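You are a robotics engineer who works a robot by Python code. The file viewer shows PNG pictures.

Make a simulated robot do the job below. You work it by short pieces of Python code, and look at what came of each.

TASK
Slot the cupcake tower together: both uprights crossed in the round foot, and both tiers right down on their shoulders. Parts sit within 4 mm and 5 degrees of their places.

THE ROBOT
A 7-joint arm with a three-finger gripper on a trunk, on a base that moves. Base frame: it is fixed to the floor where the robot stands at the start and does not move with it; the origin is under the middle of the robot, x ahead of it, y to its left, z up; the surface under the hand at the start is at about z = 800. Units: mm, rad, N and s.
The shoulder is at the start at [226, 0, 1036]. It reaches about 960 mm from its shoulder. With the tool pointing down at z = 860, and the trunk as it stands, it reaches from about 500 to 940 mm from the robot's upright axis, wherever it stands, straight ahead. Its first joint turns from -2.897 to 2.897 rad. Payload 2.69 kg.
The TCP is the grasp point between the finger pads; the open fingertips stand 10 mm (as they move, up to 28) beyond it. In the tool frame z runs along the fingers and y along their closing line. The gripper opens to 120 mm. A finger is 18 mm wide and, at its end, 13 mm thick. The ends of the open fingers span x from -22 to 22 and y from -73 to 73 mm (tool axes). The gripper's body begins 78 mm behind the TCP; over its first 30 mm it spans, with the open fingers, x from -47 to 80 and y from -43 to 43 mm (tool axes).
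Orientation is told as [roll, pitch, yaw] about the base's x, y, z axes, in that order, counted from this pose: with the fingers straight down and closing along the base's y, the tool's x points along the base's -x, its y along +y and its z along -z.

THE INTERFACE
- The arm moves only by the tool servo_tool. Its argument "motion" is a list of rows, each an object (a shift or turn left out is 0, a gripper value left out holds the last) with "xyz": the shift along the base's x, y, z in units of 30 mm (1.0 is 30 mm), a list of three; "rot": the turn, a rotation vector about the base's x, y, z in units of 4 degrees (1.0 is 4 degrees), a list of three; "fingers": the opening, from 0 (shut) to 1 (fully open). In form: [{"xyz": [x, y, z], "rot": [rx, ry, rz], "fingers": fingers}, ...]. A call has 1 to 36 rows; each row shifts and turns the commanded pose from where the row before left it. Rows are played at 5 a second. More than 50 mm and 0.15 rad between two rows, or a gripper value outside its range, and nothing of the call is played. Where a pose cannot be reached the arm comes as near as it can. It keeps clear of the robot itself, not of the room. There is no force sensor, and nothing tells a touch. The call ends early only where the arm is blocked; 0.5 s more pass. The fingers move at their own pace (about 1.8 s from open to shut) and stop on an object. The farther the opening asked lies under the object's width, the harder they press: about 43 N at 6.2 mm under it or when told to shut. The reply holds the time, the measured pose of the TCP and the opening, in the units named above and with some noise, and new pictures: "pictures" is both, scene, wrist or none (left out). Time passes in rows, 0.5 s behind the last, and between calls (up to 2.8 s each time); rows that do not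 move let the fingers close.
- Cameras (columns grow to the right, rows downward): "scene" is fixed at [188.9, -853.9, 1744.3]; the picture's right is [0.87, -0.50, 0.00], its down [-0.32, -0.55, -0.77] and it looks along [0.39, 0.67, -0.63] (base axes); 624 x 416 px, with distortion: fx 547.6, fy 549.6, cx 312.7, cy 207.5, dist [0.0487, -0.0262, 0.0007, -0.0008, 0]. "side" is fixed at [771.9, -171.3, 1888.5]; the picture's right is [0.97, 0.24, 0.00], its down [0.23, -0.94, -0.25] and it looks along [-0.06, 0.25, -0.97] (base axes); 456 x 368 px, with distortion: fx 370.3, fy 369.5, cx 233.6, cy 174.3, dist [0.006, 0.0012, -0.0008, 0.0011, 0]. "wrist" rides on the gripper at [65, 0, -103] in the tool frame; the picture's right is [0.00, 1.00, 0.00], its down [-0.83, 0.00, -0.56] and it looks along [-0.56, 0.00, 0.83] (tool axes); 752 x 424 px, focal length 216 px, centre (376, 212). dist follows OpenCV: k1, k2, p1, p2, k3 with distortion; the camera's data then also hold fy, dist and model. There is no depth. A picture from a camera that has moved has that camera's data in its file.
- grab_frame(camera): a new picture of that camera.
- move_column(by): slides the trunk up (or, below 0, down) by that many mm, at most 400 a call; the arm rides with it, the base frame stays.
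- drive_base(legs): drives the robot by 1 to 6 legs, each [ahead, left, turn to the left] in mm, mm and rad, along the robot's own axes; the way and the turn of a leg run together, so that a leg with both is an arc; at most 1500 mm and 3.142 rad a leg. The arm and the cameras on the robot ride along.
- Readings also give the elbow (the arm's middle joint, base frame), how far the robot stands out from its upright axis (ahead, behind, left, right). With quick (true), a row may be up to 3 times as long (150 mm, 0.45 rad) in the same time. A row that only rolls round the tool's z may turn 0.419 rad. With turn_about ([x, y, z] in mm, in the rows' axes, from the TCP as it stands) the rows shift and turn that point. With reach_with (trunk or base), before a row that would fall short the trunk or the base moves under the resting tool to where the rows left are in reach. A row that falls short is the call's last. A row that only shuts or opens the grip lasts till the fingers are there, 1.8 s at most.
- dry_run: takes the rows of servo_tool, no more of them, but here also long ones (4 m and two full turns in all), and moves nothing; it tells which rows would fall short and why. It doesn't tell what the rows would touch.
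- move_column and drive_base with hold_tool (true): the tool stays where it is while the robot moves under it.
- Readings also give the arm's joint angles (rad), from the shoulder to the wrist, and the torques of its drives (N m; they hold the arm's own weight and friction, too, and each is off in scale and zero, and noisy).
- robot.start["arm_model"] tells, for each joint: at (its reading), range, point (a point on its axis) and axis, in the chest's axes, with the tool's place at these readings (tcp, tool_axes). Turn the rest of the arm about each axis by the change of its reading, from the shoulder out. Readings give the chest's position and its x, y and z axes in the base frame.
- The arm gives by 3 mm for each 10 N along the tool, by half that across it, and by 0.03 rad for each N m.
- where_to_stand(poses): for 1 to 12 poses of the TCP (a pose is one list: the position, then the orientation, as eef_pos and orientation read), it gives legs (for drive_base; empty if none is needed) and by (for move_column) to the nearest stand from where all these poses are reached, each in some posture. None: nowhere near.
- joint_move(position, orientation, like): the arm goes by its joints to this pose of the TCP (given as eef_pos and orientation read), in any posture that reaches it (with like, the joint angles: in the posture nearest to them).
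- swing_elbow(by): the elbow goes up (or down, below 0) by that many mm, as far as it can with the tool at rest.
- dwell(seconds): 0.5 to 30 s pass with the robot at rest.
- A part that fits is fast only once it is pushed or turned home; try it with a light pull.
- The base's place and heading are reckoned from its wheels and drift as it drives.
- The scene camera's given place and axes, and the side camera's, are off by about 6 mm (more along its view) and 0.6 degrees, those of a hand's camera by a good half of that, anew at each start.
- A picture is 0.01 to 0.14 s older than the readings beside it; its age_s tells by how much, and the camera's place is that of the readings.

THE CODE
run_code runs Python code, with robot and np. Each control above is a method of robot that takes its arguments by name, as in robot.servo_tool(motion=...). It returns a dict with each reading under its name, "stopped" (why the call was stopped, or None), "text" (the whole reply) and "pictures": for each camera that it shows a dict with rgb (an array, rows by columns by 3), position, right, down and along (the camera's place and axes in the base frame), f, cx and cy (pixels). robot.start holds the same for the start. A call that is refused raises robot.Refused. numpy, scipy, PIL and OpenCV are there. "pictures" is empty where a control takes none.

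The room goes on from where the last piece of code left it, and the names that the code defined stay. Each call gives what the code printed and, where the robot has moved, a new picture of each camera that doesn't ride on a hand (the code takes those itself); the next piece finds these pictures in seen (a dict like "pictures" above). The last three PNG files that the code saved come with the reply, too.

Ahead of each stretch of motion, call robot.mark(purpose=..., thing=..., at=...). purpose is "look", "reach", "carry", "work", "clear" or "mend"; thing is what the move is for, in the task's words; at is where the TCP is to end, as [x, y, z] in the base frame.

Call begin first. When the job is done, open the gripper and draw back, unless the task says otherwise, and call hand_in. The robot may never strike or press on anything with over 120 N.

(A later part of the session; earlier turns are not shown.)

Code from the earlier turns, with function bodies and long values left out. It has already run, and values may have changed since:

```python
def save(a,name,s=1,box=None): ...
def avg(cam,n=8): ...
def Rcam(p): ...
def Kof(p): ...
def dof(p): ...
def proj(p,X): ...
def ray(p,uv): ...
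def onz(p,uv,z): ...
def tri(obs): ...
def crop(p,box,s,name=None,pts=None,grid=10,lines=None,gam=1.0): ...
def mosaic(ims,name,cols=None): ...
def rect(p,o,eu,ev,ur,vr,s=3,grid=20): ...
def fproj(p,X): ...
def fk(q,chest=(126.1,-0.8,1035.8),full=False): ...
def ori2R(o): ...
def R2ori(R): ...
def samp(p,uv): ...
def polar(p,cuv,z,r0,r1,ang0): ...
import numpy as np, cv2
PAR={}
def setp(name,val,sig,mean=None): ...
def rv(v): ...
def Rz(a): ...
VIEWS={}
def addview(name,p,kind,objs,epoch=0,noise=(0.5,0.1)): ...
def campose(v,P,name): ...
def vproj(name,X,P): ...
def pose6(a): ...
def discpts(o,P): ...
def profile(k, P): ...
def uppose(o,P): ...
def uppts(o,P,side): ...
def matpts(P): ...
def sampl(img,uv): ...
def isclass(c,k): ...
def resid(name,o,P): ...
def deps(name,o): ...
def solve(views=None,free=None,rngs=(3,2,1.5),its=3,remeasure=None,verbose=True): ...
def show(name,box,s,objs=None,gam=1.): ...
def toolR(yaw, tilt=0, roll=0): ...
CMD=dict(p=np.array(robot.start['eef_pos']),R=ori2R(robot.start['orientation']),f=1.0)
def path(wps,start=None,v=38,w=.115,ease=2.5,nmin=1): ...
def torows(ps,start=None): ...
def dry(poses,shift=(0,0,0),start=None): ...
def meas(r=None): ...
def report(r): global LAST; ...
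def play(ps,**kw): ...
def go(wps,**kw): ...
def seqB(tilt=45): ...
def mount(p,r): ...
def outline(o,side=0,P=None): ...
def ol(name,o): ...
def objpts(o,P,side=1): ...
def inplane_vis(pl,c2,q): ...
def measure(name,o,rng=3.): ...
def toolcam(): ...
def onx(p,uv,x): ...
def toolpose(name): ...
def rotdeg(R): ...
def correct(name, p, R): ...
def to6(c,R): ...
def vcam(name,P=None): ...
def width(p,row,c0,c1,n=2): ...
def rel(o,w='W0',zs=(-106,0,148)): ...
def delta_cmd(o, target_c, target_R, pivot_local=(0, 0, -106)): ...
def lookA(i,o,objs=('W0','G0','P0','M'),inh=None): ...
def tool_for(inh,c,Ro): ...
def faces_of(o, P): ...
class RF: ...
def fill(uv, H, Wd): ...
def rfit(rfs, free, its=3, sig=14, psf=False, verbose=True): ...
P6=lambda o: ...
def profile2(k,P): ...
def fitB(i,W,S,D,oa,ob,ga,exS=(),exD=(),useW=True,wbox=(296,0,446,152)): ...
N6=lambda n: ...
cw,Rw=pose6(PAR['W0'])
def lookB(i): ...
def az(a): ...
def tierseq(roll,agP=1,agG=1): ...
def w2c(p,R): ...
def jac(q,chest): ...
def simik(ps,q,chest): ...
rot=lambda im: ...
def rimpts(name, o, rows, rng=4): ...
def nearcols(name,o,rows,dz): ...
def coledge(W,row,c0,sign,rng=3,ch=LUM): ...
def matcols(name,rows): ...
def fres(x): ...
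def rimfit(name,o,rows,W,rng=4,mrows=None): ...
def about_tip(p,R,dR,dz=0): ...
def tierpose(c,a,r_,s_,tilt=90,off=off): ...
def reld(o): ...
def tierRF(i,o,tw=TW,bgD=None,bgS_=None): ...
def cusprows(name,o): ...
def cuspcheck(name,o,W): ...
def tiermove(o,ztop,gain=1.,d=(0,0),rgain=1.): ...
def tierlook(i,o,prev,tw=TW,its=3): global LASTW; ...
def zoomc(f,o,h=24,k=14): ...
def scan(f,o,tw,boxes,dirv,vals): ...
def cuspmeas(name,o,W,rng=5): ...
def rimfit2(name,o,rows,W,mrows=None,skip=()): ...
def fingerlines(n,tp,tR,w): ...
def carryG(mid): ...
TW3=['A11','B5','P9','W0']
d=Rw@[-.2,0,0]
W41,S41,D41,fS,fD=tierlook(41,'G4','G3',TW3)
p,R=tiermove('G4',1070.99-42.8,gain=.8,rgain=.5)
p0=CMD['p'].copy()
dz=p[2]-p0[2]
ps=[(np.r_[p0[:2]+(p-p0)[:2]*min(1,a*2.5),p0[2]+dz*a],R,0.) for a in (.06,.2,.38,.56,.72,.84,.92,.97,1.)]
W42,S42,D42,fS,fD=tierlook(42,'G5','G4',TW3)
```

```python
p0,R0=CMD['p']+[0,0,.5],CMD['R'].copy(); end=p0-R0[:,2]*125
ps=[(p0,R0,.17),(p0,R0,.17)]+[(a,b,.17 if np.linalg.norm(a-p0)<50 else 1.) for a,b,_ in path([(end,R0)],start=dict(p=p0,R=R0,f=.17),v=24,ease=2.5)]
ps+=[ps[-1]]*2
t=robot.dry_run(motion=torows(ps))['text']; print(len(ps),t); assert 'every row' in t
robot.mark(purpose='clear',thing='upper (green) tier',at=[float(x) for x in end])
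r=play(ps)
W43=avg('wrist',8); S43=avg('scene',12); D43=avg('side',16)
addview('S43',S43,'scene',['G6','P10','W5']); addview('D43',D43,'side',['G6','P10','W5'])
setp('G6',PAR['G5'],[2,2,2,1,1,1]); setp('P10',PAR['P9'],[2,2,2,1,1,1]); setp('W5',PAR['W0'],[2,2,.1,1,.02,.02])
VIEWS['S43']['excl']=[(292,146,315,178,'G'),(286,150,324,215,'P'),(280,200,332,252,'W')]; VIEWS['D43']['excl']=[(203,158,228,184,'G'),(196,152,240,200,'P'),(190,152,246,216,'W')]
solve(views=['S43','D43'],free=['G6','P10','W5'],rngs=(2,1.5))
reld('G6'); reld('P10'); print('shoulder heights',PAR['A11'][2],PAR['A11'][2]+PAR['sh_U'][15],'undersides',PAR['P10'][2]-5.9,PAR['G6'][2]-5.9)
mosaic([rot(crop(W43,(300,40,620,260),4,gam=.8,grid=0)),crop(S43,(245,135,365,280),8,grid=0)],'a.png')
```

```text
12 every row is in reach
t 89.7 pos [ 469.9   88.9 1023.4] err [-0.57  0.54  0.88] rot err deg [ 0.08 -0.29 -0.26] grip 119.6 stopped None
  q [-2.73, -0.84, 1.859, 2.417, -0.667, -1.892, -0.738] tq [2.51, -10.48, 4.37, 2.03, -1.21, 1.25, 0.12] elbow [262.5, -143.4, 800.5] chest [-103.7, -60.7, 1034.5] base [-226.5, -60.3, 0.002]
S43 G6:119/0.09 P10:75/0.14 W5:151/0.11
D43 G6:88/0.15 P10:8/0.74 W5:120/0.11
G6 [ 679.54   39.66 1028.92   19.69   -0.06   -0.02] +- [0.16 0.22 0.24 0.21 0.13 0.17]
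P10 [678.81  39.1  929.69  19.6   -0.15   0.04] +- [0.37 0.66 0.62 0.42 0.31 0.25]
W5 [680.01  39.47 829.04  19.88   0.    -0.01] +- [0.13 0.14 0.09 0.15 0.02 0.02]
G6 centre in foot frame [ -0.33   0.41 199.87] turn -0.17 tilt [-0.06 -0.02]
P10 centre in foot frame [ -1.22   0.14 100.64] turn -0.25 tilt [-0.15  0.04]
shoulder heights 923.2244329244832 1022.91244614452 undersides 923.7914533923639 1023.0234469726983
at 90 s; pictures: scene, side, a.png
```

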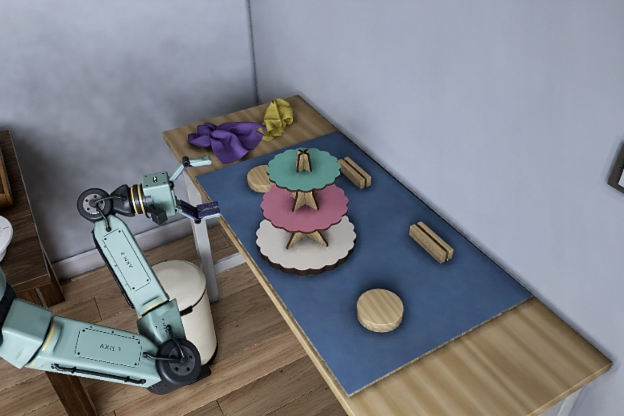

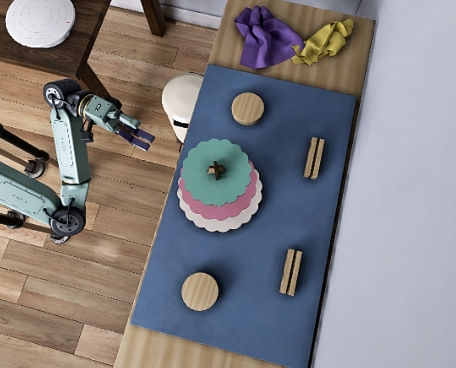

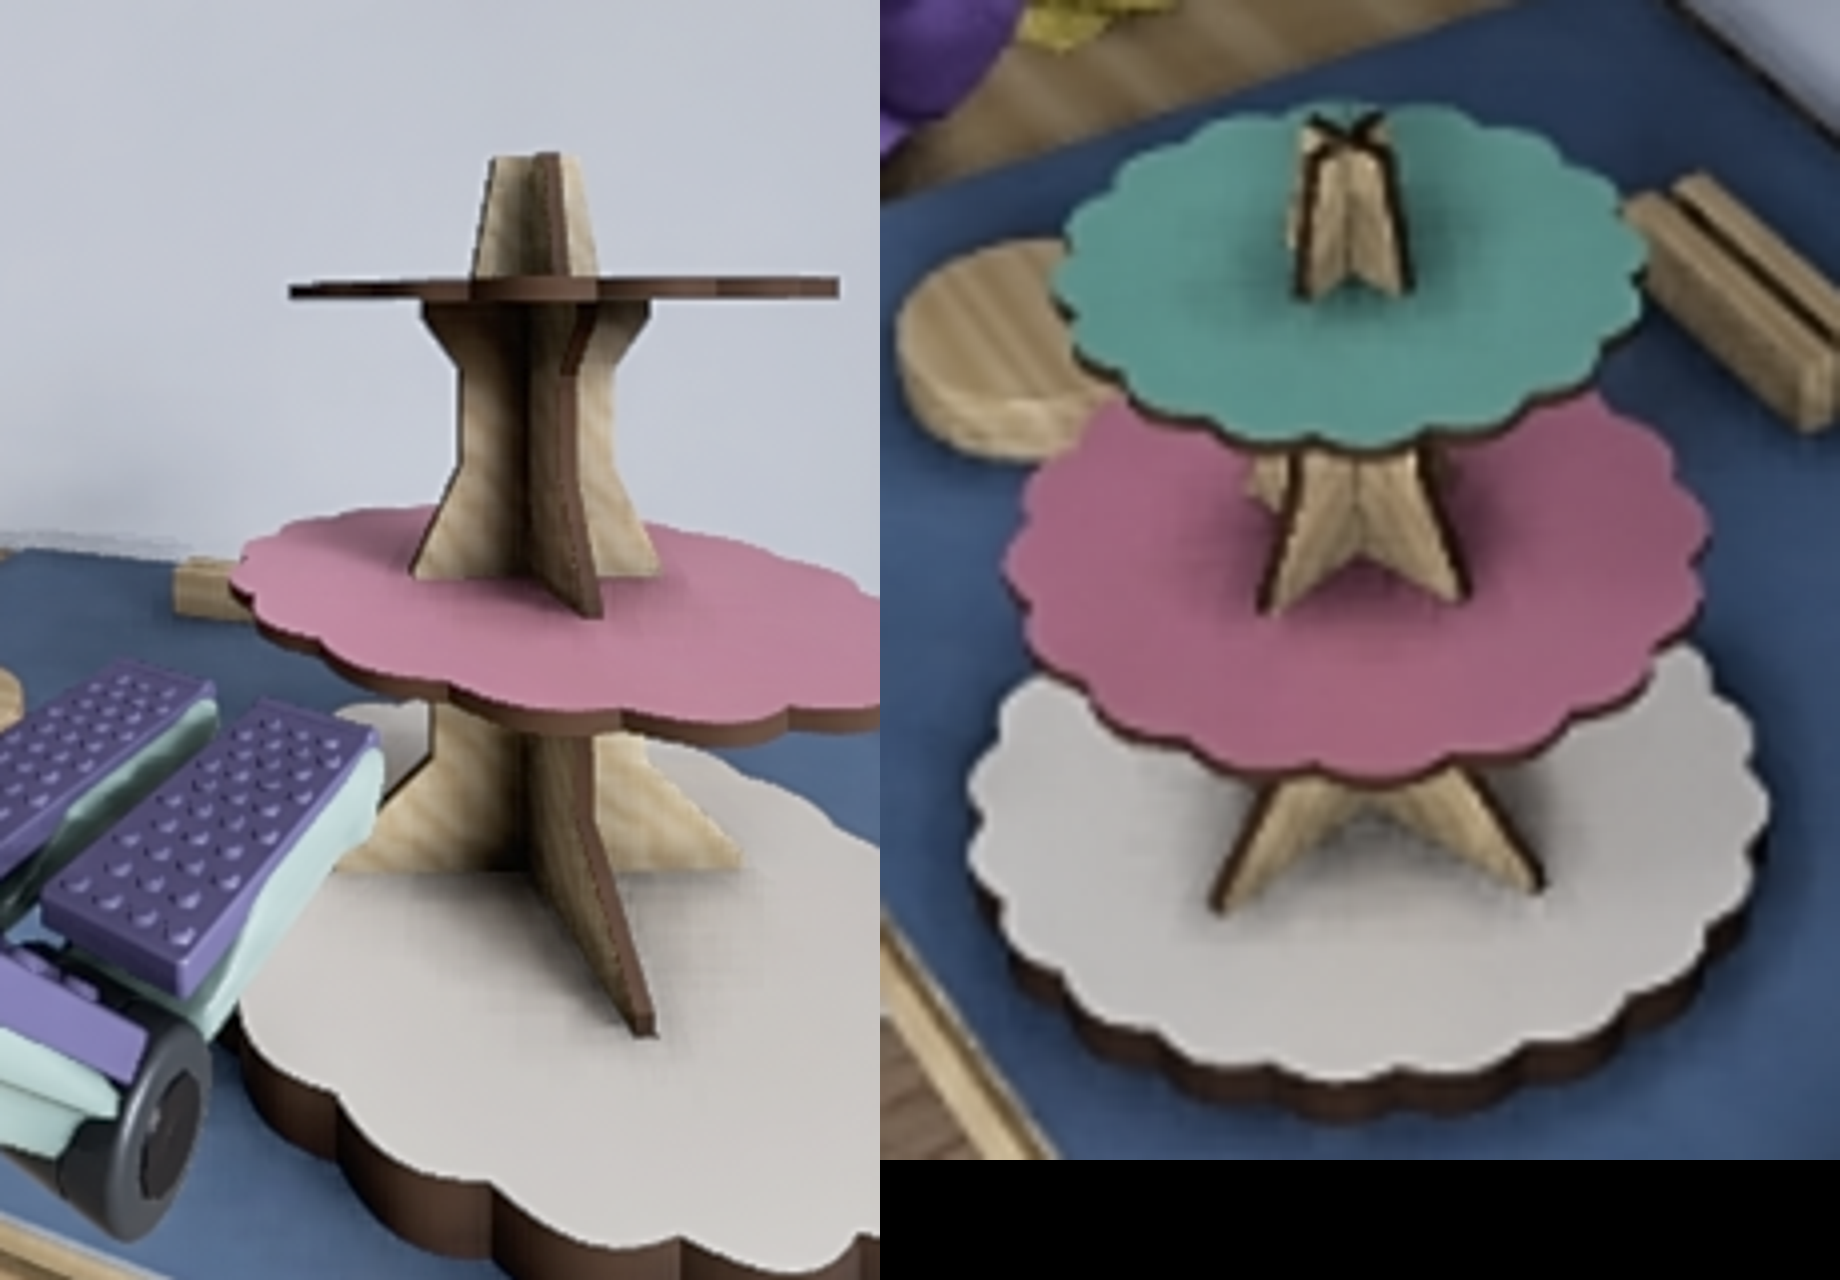

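Request:
hand_in()

```text
Handed in.
```

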